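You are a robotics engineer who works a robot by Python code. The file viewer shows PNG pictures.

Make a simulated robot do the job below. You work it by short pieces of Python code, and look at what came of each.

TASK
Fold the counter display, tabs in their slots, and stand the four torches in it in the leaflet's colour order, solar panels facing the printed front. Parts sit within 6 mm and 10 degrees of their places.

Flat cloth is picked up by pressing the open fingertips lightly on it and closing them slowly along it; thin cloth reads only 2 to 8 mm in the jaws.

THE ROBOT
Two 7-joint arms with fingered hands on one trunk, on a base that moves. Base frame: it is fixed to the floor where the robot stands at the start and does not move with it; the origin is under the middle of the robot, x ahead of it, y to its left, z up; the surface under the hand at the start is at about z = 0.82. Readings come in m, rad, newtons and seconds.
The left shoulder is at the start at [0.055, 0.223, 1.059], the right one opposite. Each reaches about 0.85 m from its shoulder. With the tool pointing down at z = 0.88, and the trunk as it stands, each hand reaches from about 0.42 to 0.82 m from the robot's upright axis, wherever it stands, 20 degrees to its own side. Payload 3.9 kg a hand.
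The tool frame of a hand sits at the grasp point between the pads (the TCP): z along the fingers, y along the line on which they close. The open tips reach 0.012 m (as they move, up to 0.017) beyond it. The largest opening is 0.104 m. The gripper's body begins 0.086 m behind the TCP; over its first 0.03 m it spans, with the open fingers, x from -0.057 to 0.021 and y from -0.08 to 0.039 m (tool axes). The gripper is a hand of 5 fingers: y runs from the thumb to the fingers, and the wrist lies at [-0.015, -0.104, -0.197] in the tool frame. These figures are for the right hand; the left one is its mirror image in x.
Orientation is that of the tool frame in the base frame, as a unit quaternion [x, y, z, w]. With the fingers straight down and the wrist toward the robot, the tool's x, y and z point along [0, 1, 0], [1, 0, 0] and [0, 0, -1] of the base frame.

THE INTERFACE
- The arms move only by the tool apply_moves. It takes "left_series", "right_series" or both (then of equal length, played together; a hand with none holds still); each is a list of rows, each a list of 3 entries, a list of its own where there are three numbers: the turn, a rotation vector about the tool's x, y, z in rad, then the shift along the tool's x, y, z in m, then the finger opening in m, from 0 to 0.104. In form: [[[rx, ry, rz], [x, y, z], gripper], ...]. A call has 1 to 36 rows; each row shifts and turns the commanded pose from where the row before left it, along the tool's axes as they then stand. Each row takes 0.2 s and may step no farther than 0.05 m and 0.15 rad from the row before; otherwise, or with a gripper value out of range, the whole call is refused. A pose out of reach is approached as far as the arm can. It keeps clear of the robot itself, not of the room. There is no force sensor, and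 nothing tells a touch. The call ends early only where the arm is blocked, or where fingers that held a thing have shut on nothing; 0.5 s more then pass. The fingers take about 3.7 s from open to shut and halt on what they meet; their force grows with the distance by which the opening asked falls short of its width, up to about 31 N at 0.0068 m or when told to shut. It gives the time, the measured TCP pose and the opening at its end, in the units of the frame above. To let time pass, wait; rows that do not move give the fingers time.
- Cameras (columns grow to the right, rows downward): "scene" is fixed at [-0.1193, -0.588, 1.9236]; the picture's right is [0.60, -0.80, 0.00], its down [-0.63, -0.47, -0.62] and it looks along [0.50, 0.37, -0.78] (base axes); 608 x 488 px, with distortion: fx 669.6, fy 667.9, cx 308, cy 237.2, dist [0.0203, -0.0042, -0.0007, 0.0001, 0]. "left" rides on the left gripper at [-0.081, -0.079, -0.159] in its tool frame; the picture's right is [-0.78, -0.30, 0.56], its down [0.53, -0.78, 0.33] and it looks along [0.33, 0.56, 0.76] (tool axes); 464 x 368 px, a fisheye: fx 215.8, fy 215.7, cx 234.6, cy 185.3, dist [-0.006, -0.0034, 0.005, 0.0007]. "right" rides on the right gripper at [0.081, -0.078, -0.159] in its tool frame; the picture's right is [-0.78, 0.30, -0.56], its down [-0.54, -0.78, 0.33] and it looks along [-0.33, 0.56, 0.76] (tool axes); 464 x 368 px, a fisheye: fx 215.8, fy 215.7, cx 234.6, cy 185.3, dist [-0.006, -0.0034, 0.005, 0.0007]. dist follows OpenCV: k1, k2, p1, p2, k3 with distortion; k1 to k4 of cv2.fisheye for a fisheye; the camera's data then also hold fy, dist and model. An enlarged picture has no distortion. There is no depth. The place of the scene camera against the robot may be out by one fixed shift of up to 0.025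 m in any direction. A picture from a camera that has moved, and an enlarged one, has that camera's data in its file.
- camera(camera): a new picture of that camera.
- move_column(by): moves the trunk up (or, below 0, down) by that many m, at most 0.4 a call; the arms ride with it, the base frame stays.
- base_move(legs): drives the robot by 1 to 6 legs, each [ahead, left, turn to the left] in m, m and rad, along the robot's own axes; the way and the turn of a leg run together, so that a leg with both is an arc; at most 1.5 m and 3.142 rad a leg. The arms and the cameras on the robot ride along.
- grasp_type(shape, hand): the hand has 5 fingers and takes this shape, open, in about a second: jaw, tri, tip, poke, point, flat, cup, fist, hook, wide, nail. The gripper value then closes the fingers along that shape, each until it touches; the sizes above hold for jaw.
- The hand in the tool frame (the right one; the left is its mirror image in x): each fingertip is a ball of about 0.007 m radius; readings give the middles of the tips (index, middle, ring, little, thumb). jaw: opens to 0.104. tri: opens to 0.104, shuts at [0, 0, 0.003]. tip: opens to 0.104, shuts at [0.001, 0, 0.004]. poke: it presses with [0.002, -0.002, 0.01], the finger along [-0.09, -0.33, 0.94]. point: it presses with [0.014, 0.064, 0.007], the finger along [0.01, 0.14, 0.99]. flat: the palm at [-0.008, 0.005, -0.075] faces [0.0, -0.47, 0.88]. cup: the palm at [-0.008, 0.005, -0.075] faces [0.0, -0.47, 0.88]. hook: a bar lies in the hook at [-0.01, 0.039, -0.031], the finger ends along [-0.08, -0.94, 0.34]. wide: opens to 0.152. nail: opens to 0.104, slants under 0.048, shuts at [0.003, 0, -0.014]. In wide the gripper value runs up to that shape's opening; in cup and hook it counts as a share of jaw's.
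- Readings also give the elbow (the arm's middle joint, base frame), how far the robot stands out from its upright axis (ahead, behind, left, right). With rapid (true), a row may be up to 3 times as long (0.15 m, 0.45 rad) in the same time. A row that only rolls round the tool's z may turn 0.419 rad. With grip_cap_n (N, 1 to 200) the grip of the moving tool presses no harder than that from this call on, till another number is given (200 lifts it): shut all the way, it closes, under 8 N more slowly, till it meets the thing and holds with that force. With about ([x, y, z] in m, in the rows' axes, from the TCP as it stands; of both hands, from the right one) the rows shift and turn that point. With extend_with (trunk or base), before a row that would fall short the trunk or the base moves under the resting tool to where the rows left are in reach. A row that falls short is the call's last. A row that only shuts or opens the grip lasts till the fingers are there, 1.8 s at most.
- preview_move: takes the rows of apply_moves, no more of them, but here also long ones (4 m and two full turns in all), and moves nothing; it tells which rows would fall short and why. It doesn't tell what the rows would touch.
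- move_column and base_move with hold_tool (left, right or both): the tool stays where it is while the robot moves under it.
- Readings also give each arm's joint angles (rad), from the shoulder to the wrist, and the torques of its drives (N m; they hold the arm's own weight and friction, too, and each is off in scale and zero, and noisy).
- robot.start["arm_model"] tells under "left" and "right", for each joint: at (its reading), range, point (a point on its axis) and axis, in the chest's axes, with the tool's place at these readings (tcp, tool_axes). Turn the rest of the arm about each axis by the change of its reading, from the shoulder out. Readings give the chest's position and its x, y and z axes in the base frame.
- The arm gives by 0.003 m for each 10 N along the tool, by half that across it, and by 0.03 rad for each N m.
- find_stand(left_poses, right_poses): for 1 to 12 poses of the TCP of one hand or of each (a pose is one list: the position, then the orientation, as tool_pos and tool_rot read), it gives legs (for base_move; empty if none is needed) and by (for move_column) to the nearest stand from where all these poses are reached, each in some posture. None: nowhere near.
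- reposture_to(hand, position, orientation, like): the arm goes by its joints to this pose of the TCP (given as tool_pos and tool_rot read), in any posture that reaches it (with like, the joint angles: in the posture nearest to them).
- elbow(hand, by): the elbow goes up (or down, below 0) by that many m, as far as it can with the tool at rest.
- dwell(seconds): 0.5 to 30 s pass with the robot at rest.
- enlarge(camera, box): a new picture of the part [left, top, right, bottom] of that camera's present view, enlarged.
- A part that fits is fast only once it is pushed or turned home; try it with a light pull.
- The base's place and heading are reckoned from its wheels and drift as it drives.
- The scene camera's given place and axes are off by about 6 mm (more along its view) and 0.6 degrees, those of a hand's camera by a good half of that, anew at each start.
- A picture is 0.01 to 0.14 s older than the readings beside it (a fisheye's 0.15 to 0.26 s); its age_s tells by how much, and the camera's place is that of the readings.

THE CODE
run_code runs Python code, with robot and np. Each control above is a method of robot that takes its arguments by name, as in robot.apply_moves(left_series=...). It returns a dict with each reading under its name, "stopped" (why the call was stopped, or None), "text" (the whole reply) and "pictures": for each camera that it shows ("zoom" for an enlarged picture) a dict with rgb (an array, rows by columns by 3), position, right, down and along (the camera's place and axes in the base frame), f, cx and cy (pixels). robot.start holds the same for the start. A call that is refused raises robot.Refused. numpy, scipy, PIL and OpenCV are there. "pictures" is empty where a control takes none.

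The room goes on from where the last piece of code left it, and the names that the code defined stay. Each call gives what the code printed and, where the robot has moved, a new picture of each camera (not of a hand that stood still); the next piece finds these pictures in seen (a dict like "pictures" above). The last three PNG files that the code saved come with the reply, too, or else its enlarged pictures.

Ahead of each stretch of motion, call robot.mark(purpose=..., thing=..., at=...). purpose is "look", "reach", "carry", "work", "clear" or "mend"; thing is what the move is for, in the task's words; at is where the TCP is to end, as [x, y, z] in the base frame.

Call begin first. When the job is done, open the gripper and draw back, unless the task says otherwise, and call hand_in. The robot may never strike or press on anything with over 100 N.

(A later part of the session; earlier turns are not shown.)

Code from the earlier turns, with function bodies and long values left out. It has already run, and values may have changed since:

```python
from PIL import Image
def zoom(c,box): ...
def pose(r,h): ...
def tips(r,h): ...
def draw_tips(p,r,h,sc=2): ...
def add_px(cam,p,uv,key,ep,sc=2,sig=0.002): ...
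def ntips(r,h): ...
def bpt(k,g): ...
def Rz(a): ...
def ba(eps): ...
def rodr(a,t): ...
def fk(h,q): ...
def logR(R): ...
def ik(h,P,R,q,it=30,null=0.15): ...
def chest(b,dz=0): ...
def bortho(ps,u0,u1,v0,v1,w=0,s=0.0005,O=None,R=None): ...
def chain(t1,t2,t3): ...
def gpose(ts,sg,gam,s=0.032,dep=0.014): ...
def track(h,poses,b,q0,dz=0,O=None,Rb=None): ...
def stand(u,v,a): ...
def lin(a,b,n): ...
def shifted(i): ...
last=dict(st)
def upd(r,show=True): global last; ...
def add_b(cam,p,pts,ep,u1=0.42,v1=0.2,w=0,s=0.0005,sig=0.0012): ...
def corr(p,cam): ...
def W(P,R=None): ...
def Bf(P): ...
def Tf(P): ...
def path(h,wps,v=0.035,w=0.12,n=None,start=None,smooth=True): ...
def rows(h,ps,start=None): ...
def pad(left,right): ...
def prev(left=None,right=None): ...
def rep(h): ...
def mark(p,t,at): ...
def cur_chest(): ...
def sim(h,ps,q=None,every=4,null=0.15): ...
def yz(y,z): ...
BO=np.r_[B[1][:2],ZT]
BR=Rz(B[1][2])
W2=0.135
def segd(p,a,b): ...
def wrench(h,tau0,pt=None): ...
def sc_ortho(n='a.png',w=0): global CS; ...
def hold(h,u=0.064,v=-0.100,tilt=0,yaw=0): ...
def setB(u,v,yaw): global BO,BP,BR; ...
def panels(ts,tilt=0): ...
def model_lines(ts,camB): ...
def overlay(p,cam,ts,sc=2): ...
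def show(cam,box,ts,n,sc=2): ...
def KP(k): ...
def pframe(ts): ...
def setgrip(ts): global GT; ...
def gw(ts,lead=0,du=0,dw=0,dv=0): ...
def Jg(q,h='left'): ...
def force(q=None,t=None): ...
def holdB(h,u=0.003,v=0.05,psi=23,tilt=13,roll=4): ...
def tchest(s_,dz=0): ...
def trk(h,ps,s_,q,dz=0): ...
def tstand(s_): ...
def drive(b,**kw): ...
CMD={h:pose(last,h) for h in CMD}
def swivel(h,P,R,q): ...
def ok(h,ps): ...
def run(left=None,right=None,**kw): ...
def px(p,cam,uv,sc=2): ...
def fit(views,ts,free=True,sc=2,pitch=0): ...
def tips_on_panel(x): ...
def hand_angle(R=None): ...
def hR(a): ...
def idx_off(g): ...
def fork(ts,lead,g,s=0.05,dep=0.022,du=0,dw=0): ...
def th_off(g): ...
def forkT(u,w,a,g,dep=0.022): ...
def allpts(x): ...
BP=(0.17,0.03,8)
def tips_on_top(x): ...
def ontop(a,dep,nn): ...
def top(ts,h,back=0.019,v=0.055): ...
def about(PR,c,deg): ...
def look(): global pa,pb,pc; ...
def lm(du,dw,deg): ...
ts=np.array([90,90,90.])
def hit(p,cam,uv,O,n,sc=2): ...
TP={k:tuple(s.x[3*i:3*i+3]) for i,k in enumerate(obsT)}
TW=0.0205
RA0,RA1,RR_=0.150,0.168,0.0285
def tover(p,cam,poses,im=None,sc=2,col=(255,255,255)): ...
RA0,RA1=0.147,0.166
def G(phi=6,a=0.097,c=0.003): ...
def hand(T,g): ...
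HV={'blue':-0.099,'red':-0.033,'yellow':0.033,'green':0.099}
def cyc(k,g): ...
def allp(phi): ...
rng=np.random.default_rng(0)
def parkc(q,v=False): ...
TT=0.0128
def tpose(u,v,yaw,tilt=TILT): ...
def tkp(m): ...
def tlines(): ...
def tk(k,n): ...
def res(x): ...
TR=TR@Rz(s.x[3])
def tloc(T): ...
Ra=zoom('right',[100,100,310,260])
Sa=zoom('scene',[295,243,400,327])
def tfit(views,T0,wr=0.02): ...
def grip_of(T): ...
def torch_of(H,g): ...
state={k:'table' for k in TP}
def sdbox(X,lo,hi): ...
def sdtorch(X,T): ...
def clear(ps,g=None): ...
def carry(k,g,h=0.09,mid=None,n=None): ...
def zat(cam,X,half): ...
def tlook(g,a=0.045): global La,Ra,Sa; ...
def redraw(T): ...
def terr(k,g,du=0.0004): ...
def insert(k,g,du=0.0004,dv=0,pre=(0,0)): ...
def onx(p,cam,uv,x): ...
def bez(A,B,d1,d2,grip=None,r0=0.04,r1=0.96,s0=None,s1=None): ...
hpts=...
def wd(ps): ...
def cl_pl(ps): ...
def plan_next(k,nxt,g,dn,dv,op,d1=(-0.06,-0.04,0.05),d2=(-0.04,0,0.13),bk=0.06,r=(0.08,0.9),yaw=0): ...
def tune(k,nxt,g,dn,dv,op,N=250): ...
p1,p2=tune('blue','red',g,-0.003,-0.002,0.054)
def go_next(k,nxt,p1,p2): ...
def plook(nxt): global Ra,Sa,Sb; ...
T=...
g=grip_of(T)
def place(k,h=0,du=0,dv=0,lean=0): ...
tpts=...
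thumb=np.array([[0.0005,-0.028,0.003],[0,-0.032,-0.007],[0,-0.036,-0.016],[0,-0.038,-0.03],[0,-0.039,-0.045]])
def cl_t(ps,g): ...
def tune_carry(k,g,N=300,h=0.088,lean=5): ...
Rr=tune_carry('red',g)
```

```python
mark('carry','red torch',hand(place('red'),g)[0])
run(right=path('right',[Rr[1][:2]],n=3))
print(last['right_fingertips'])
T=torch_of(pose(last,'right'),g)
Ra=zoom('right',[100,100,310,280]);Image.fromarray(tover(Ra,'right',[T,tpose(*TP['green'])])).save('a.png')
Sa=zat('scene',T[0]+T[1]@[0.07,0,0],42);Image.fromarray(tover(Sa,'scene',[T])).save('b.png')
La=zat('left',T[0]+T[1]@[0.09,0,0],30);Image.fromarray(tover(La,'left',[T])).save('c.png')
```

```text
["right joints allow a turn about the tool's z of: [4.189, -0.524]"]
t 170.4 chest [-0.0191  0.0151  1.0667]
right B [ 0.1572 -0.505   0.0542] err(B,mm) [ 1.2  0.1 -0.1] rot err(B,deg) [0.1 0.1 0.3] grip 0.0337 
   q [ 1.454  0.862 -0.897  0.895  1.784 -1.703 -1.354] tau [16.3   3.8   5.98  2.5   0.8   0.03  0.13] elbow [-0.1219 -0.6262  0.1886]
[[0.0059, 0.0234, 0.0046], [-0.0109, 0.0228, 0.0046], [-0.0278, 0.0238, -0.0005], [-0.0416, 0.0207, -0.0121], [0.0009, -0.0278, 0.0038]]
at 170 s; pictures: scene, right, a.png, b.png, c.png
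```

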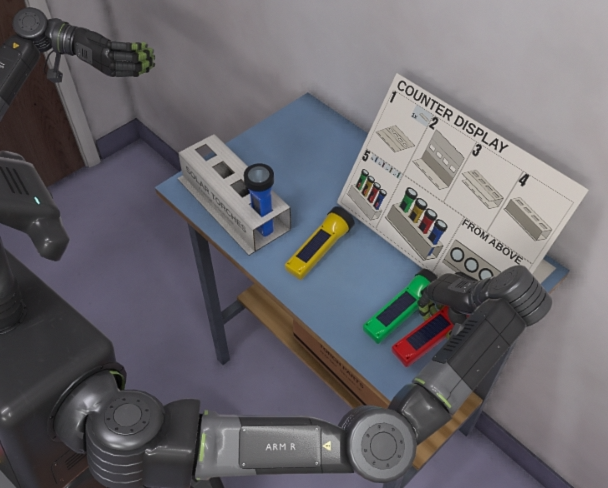

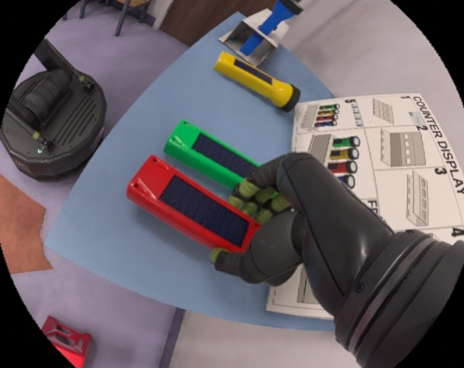

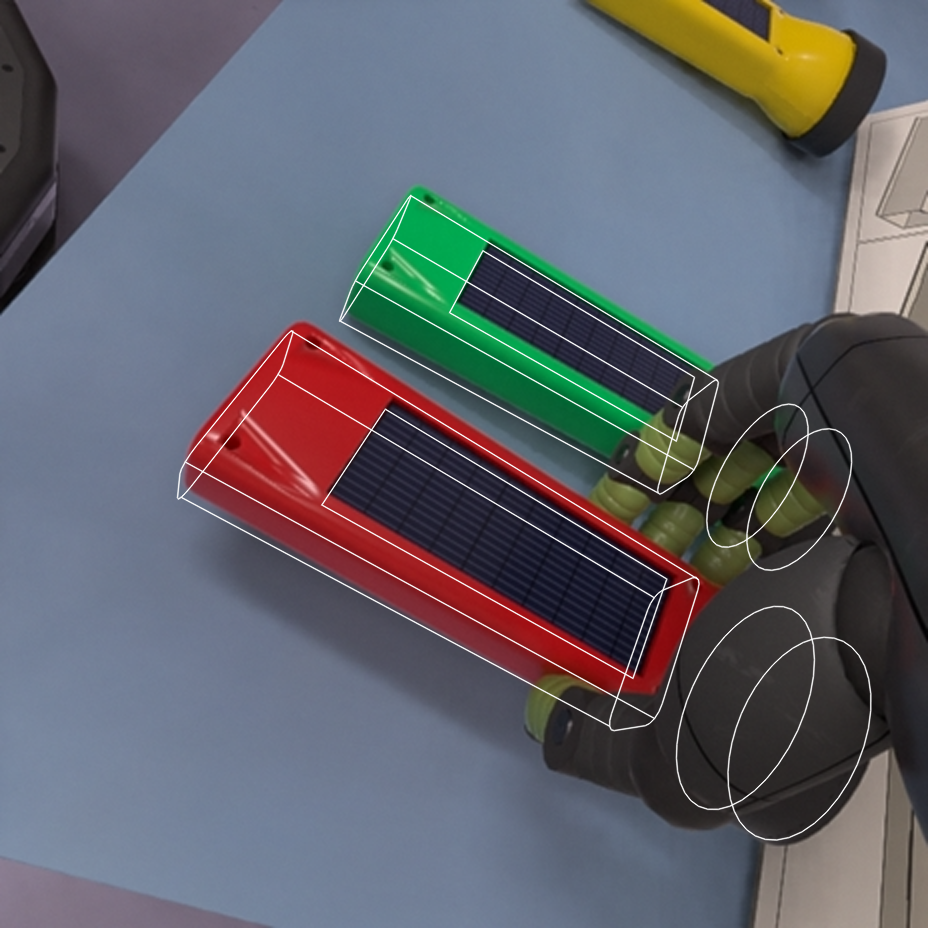

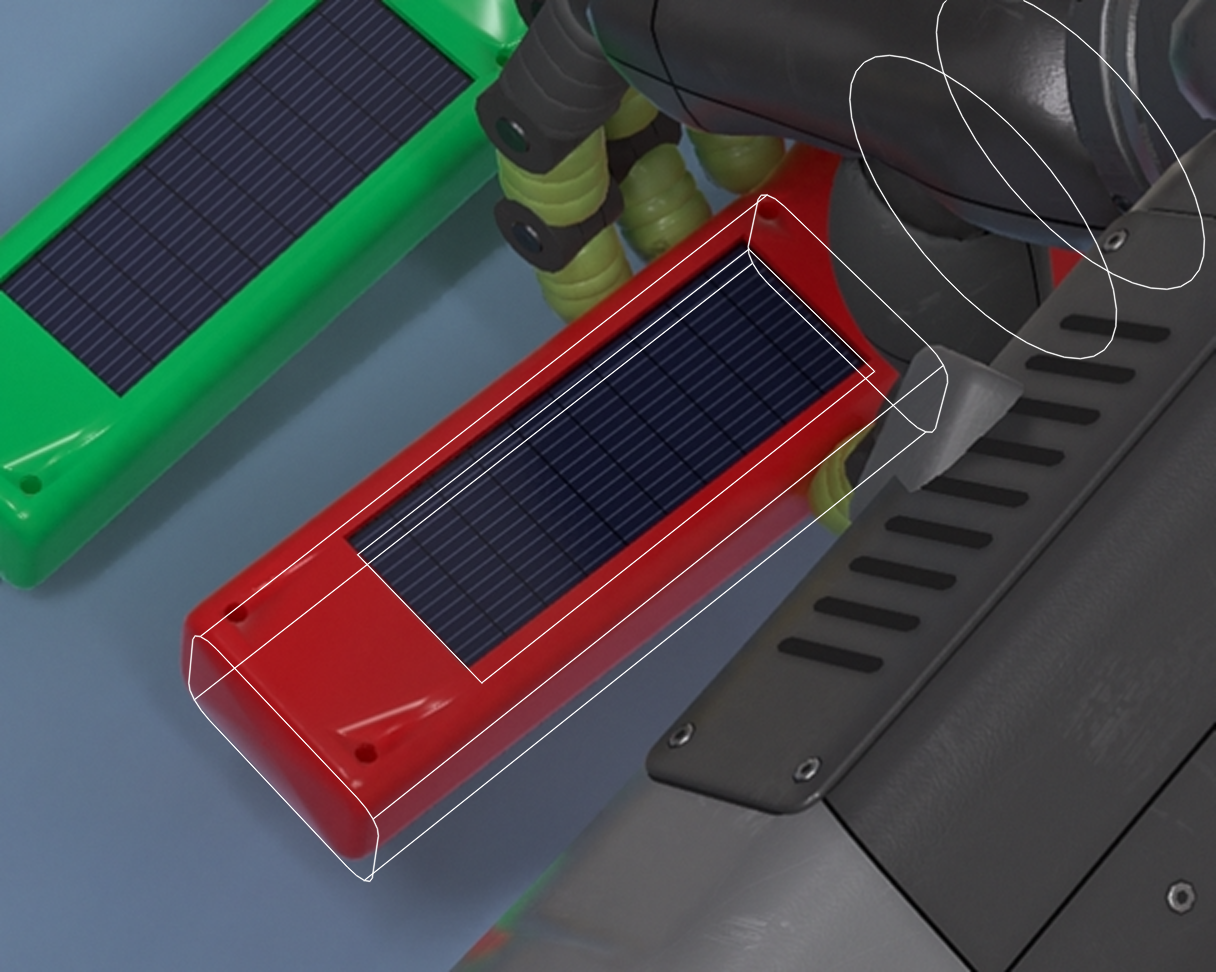

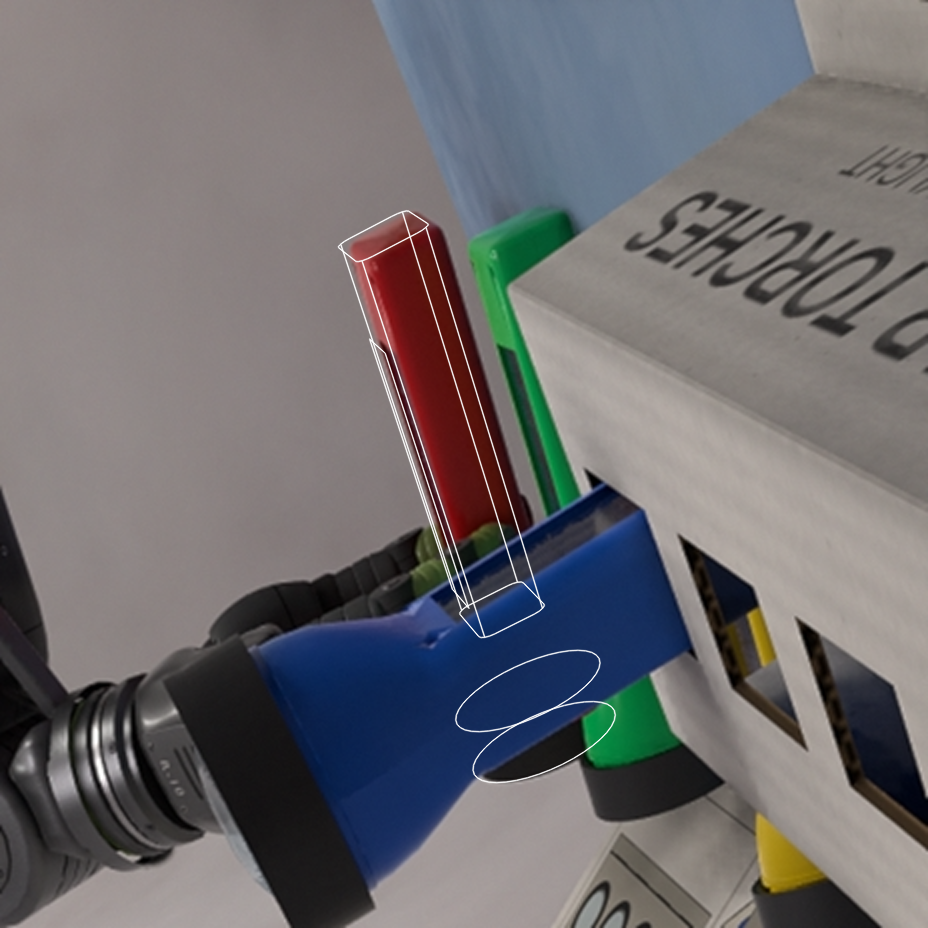

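```python
T=tfit([(Ra,'right',{'pTL':(391,398),'pTR':(330,496),'pHL':(675,573),'pHR':(642,673)})],T,wr=0.1)
g=grip_of(T);print(g)
A=CMD['right'];H=hand(place('red',0.088,0,-0.0005,5),g)
w=bez(A,H,[-0.035,0.01,0.15],[-0.0686,0.028,0.1893],None,0.5,1.0,None,0.022);Rr=path('right',w,w=0.12);print(len(Rr),(cl_t(Rr,g)[-10:]*1000).round(0))
if ok('right',Rr) and cl_t(Rr,g).min()>0.008:run(right=Rr)
print(last['right_fingertips']);T=tlook(g)
```

```text
tfit [-0.06  0.79  3.5  -0.42  1.54  0.43] rms 0.15
(array([0.0966, 0.0005, 0.0062]), array([[-0.9972, -0.0336, -0.0673],
       [-0.0334,  0.9994, -0.0045],
       [ 0.0675, -0.0022, -0.9977]]))
23 [[ 58.  83. 133.  93.]
 [ 51.  81. 122.  89.]
 [ 43.  81. 111.  86.]
 [ 31.  81.  99.  82.]
 [ 22.  82.  87.  77.]
 [ 17.  74.  75.  68.]
 [ 17.  64.  62.  58.]
 [ 20.  49.  44.  43.]
 [ 24.  30.  25.  26.]
 [ 23.  21.  16.  19.]]
sim right 0.0 [ 1.71  0.2  -1.6   1.92  0.1  -1.28 -0.06]
["right joints allow a turn about the tool's z of: [2.443, -1.92]"]
t 176.0 chest [-0.0189  0.017   1.0655]
right B [ 0.0551 -0.0216  0.1849] err(B,mm) [0.2 1.2 0.8] rot err(B,deg) [0.1 0.3 0.2] grip 0.0325 
   q [ 1.738  0.201 -1.616  1.922  0.113 -1.278 -0.042] tau [15.96  0.85  8.03  0.26 -1.33  0.07  0.1 ] elbow [-0.0584 -0.4165  0.2403]
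[[0.0059, 0.0234, 0.0046], [-0.0114, 0.0233, 0.0043], [-0.0278, 0.0238, -0.0005], [-0.0421, 0.0208, -0.0126], [0.0002, -0.0278, 0.003]]
tail B [ 0.0607 -0.0303  0.0887] rot dev (B,deg) [-4.85  0.31  0.22]
at 176 s; pictures: scene, right, a.png, b.png, c.png
```

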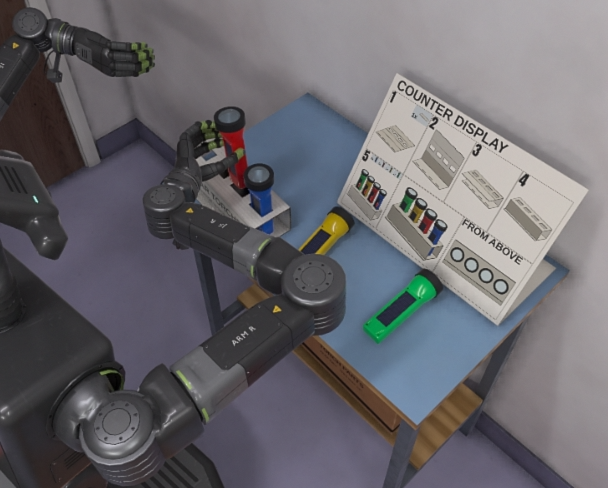

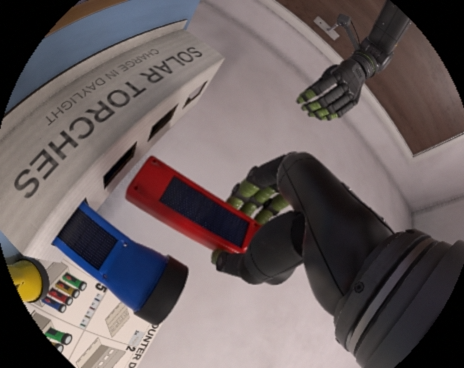

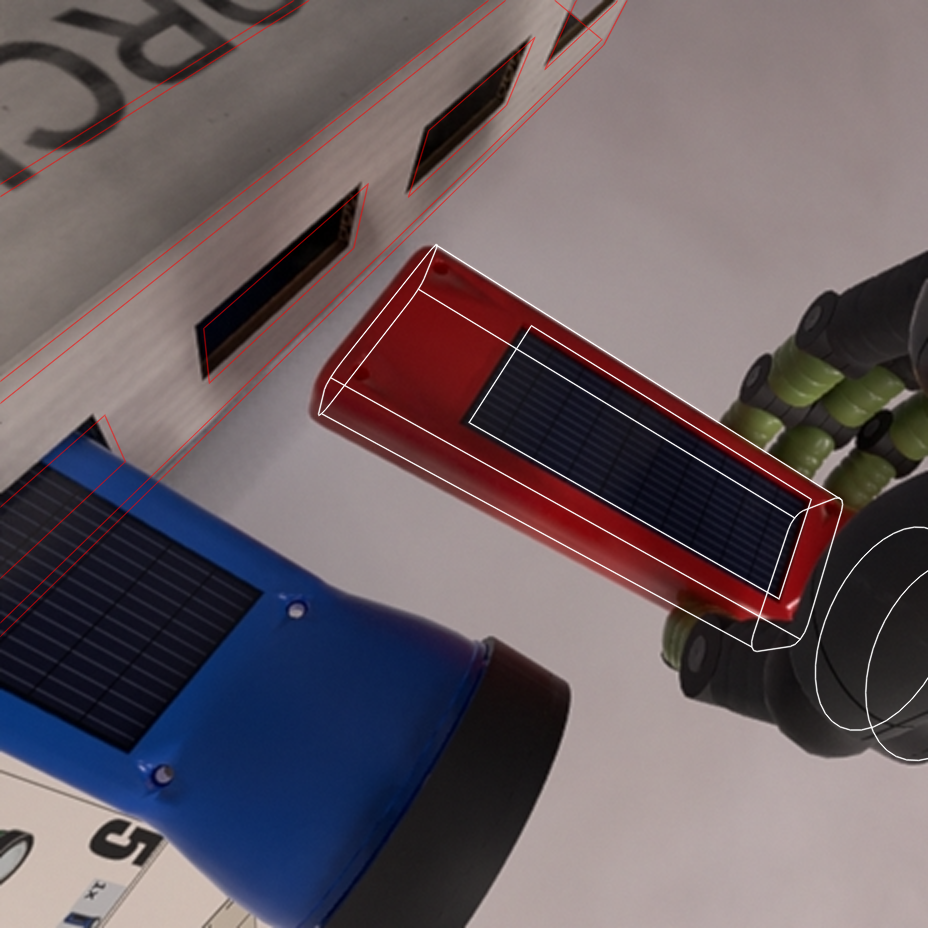

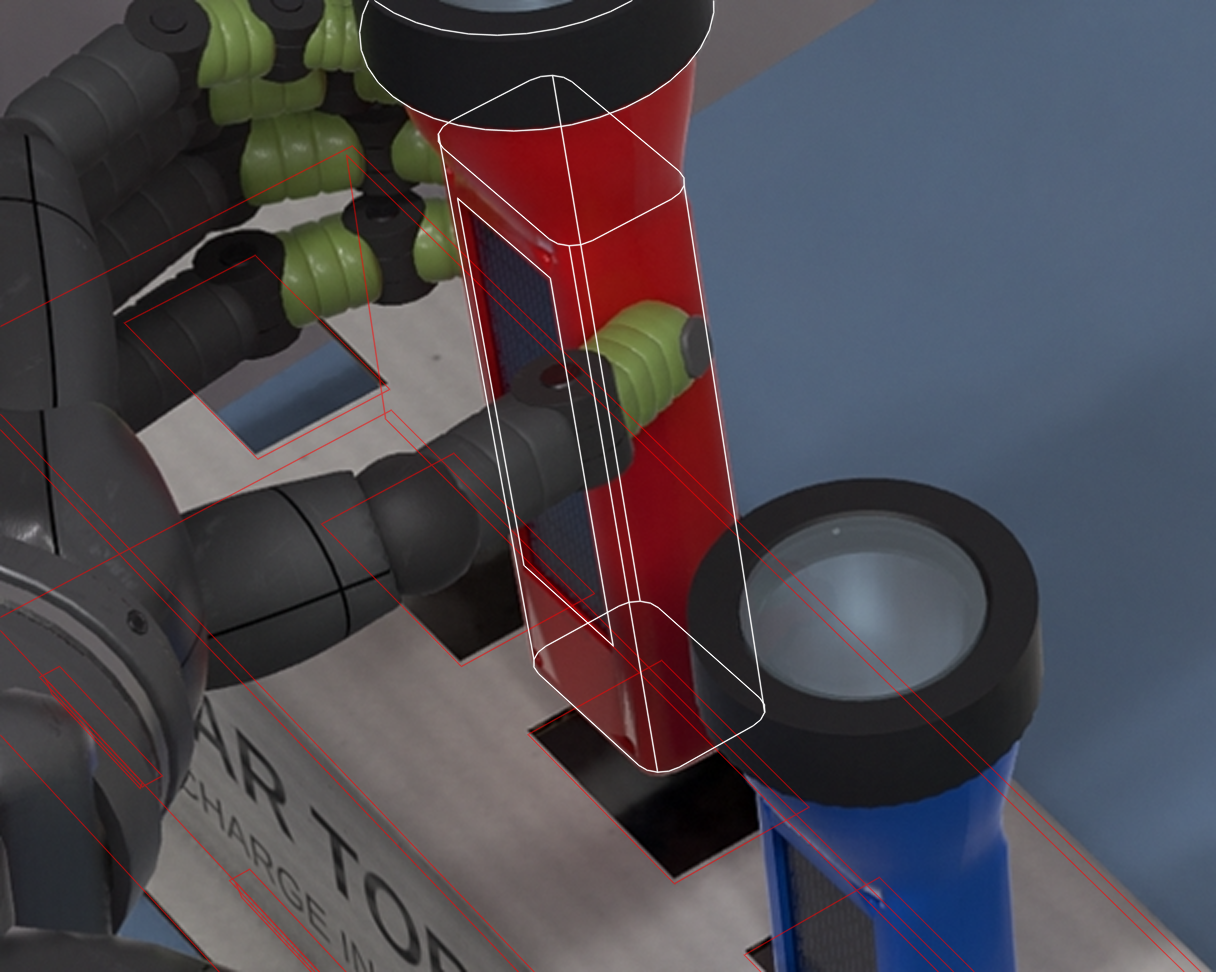

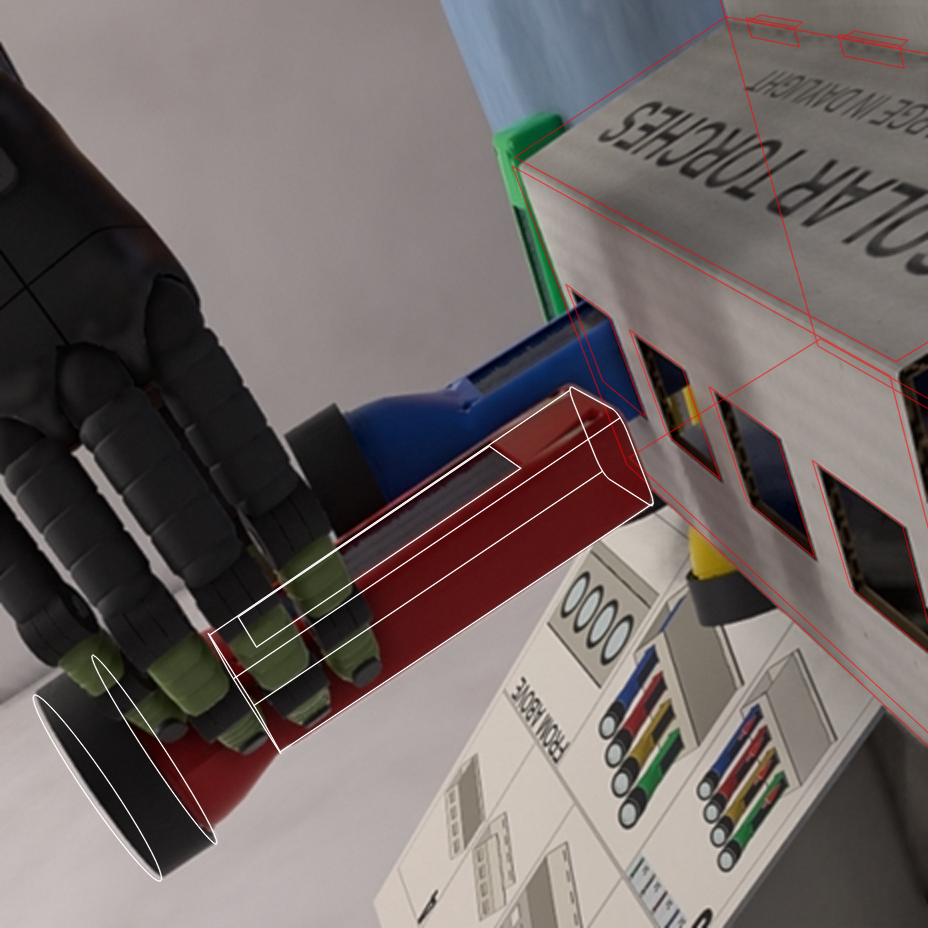

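```python
def ins_path(k,g,du,dv,end=-0.001):
    w=[(*hand(place(k,h,du,dv,l),g),None,s) for h,l,s in((0.075,5,0.011),(0.063,5,0.006),(0.03,5,0.016),(0.015,2.5,0.012),(0.004,0,0.01),(end,0,0.006))]
    return path('right',w)
Rr=ins_path('red',g,0.0005,-0.001);print(len(Rr),(cl_t(Rr,g)*1000).round(0)[:,[0,3]].T)
if ok('right',Rr):run(right=Rr)
print(last['right_fingertips']);T=tlook(g,0.08)
```

```text
10 [[24. 23. 23. 23. 22. 21. 14. 10.  8.  8.]
 [15.  9.  7.  7.  5.  8.  7.  5.  4.  4.]]
sim right 0.0 [ 1.33  0.25 -1.53  1.9  -0.28 -1.19 -0.09]
["right joints allow a turn about the tool's z of: [2.269, -1.92]"]
t 178.7 chest [-0.0189  0.0169  1.0655]
right B [ 0.0561 -0.032   0.097 ] err(B,mm) [0.7 1.5 1.4] rot err(B,deg) [0.1 0.2 0.1] grip 0.033 
   q [ 1.539  0.232 -1.733  1.897 -0.206 -1.243  0.133] tau [14.81 -0.29  7.85  1.35 -1.47 -0.18  0.12] elbow [-0.0651 -0.4263  0.1783]
[[0.0059, 0.0234, 0.0046], [-0.0105, 0.023, 0.0038], [-0.0266, 0.0236, -0.0006], [-0.0421, 0.0208, -0.0126], [0.0002, -0.0278, 0.003]]
tail B [ 0.0619 -0.0324  0.0004] rot dev (B,deg) [0.07 0.22 0.09]
at 179 s; pictures: scene, right, a.png, b.png, c.png
```

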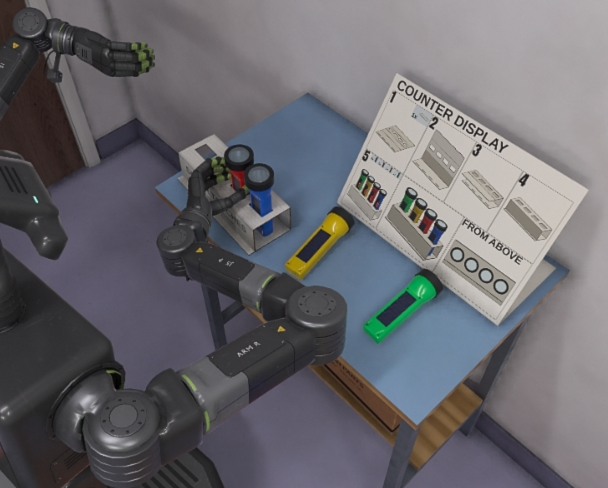

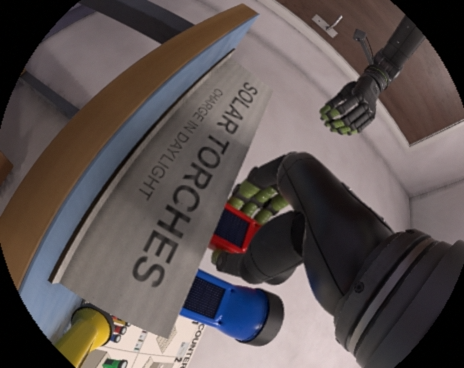

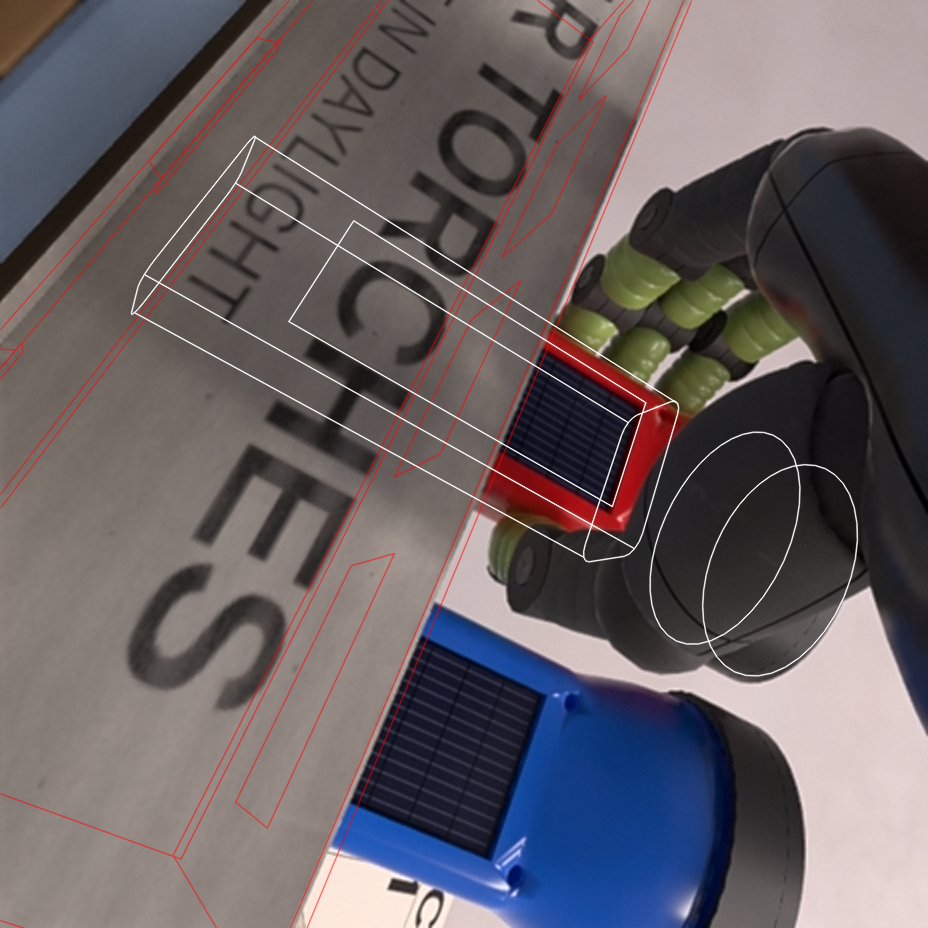

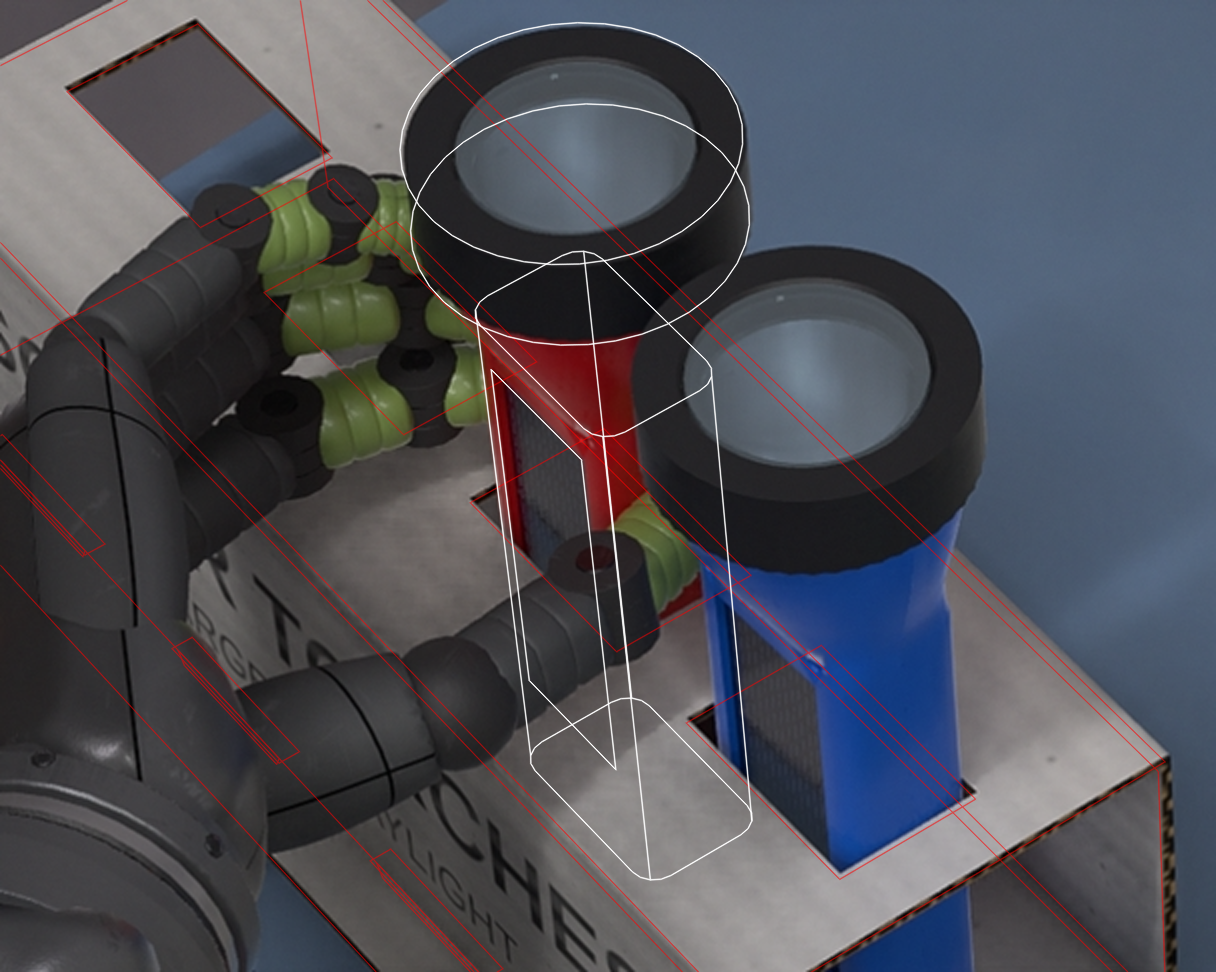

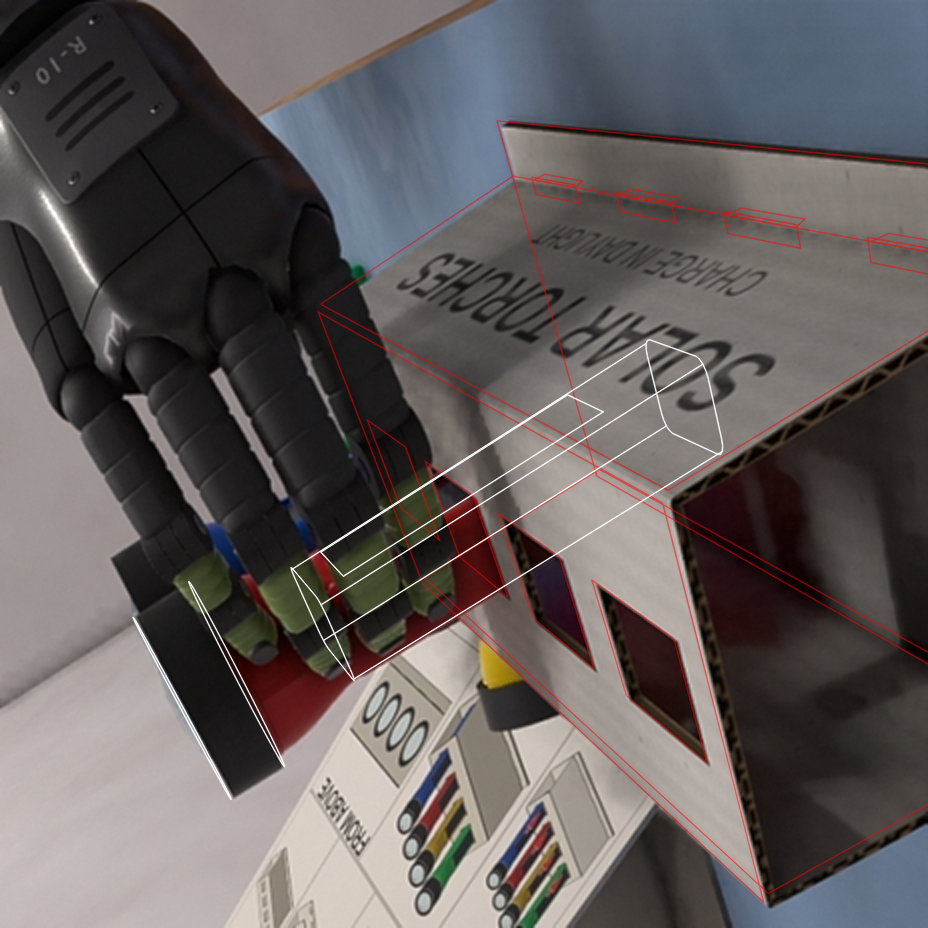

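```python
state['red']='placed';setB(BP[0]+0.0002,BP[1]+0.0006,BP[2]);g0=G(6,0.096,0.0058)
def tune(k,nxt,g,dn,dv,op,N=300):
    best=None
    for i in range(N):
        bk=rng.uniform(0.04,0.07);d1=(rng.uniform(-0.08,0),rng.uniform(-0.15,0.02),rng.uniform(0.0,0.2));r=(rng.uniform(0,0.2),rng.uniform(0.7,0.95));yaw=rng.uniform(0,15);d2=(rng.uniform(-0.04,0.01),rng.uniform(-0.06,0),rng.uniform(0.1,0.22))
        p1,p2=plan_next(k,nxt,g,dn,dv,op,d1,d2,bk,r,yaw);a,b=wd(p2).min(),cl_pl(p2[3:]).min()
        sc=min(a-0.295,0)+min(b-0.022,0)-0.0006*len(p2)-0.00005*yaw
        if best is None or sc>best[0]:best=(sc,a,b,len(p2),bk,d1,d2,r,yaw,p1,p2)
    print(best[:9]);return best[9:]
p1,p2=tune('red','yellow',g,-0.002,-0.0012,0.048)
clear(p2);sim('right',p1+p2,null=0.03,every=3);print(wd(p2).round(3))
```

```text
(np.float64(-0.013144572850119494), np.float64(0.3069065335567221), np.float64(0.02199470316908651), 21, 0.05217157321401625, (-0.05214268178647331, -0.08811506347289673, 0.19242001490582397), (-0.039431949417098495, -0.04533418312872378, 0.21613133271398943), (0.006120616515964961, 0.8684223596143693), 10.785520384120119)
0 [ 0.017 -0.03   0.095] {'hand': [('blue', 0), ('red', 6), ('box', 9)]}
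1 [-0.002 -0.028  0.097] {'hand': [('box', 11), ('blue', 12), ('red', 13)]}
2 [-0.022 -0.027  0.098] {'hand': [('box', 12), ('red', 29), ('blue', 31)]}
3 [-0.031 -0.038  0.122] {'hand': [('blue', 27), ('red', 29), ('box', 37)]}
4 [-0.037 -0.058  0.155] {'hand': [('blue', 22), ('red', 30), ('box', 70)]}
5 [-0.038 -0.079  0.184] {'hand': [('blue', 28), ('red', 39), ('box', 98)]}
6 [-0.036 -0.099  0.204] {'hand': [('blue', 43), ('red', 49), ('box', 117)]}
7 [-0.031 -0.117  0.218] {'hand': [('blue', 45), ('red', 61), ('box', 130)]}
8 [-0.024 -0.135  0.227] {'hand': [('blue', 50), ('red', 72), ('box', 138)]}
9 [-0.016 -0.151  0.232] {'hand': [('blue', 52), ('red', 82), ('box', 143)]}
10 [-0.007 -0.166  0.233] {'hand': [('blue', 53), ('red', 89), ('box', 144)]}
11 [ 0.003 -0.18   0.23 ] {'hand': [('blue', 52), ('red', 94), ('box', 142)]}
12 [ 0.015 -0.193  0.222] {'hand': [('blue', 50), ('red', 99), ('box', 137)]}
13 [ 0.028 -0.204  0.209] {'hand': [('blue', 46), ('red', 103), ('box', 128)]}
14 [ 0.043 -0.214  0.188] {'hand': [('blue', 46), ('red', 106), ('box', 112)]}
15 [ 0.059 -0.22   0.154] {'hand': [('blue', 43), ('box', 83), ('red', 105)]}
16 [ 0.072 -0.221  0.117] {'hand': [('blue', 46), ('box', 53), ('yellow', 68)]}
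17 [ 0.082 -0.216  0.079] {'hand': [('yellow', 31), ('box', 37), ('blue', 48)]}
18 [ 0.086 -0.213  0.051] {'hand': [('yellow', 12), ('box', 22), ('table', 43)]}
19 [ 0.086 -0.213  0.034] {'hand': [('yellow', 4), ('box', 21), ('table', 26)]}
20 [ 0.086 -0.213  0.025] {'hand': [('yellow', 2), ('table', 18), ('box', 21)]}
0 [ 1.5   0.24 -1.71  1.9  -0.23 -1.24  0.1 ] 0.0 elbow [-0.13 -0.41  0.16] wrist [-0.18 -0.12  0.13]
3 [ 1.41  0.23 -1.63  1.97 -0.26 -1.31 -0.  ] 0.0 elbow [-0.14 -0.41  0.14] wrist [-0.21 -0.11  0.13]
6 [ 1.48  0.39 -1.44  2.23  0.09 -1.25 -0.15] 0.0 elbow [-0.14 -0.46  0.17] wrist [-0.22 -0.17  0.21]
9 [ 1.73  0.61 -1.2   2.17  0.96 -1.12 -0.36] 0.0 elbow [-0.15 -0.53  0.25] wrist [-0.17 -0.24  0.34]
12 [ 1.81  0.65 -1.12  1.86  1.55 -1.22 -0.65] 0.0 elbow [-0.16 -0.54  0.27] wrist [-0.09 -0.28  0.4 ]
15 [ 1.78  0.59 -1.11  1.47  1.83 -1.45 -0.83] 0.0 elbow [-0.15 -0.52  0.26] wrist [ 0.01 -0.31  0.41]
18 [ 1.65  0.46 -1.14  1.07  1.87 -1.54 -0.99] 0.0 elbow [-0.14 -0.48  0.23] wrist [ 0.1  -0.32  0.31]
21 [ 1.51  0.43 -1.13  1.03  1.78 -1.43 -1.05] 0.0 elbow [-0.14 -0.48  0.18] wrist [ 0.11 -0.31  0.23]
22 [ 1.49  0.43 -1.12  1.03  1.77 -1.43 -1.06] 0.0 elbow [-0.14 -0.47  0.18] wrist [ 0.11 -0.31  0.22]
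[0.395 0.383 0.372 0.343 0.316 0.307 0.314 0.331 0.354 0.381 0.409 0.438
 0.467 0.496 0.524 0.551 0.563 0.567 0.568 0.568 0.569]
at 179 s; pictures: none, as the robot has not moved
```

```python
if go_next('red','yellow',p1,p2):
    e=pose(last,'right')[0]-CMD['right'][0]
    if np.linalg.norm(e)<0.004: run(right=[(*CMD['right'],0.0)],grip_cap_n=15)
plook('yellow')
```

```text
["right joints allow a turn about the tool's z of: [2.269, -1.92]"]
t 180.1 chest [-0.019   0.0169  1.0655]
right B [ 0.0555 -0.0326  0.0965] err(B,mm) [0.3 1.  1.9] rot err(B,deg) [0.1 0.2 0.1] grip 0.0473 
   q [ 1.539  0.232 -1.733  1.897 -0.208 -1.243  0.133] tau [14.81 -0.55  7.59  1.42 -1.19 -0.17  0.17] elbow [-0.0648 -0.4314  0.174 ]
[[0.0056, 0.0306, 0.0043], [-0.0108, 0.0311, 0.0041], [-0.0266, 0.0317, 0.0], [-0.0421, 0.0336, -0.0128], [0.0002, -0.0322, 0.0026]]
sim right 0.0 [ 1.5   0.43 -1.14  1.03  1.78 -1.42 -1.06]
["right joints allow a turn about the tool's z of: [3.665, -0.524]"]
t 184.8 chest [-0.0186  0.0163  1.0661]
right B [ 0.133  -0.2093  0.0247] err(B,mm) [ 1.9 -0.2 -0.8] rot err(B,deg) [0.3 0.4 0.1] grip 0.0624 
   q [ 1.655  0.463 -1.48   1.019  2.068 -1.276 -1.124] tau [18.15  1.57  6.93  0.56  0.58  0.28  0.04] elbow [-0.0659 -0.5017  0.219 ]
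["right joints allow a turn about the tool's z of: [3.665, -0.524]"]
t 186.8 chest [-0.0185  0.0163  1.0661]
right B [ 0.1331 -0.2094  0.0248] err(B,mm) [ 1.9 -0.3 -0.7] rot err(B,deg) [0.3 0.4 0.1] grip 0.0338 
   q [ 1.655  0.464 -1.48   1.021  2.066 -1.274 -1.124] tau [18.6   1.41  6.54  0.18  0.65  0.22  0.11] elbow [-0.0641 -0.5019  0.219 ]
[[0.0056, 0.0226, 0.0045], [-0.0126, 0.022, 0.0042], [-0.0266, 0.0236, -0.0001], [-0.0421, 0.021, -0.0116], [0.0016, -0.0289, 0.0029]]
tips in torch frame [[ 0.0916  0.0219  0.0012]
 [ 0.1098  0.0213 -0.0005]
 [ 0.1242  0.0229  0.0022]
 [ 0.1408  0.0202  0.0119]
 [ 0.0958 -0.0296  0.002 ]]
at 187 s; pictures: scene, right, a.png, b.png, c.png
```

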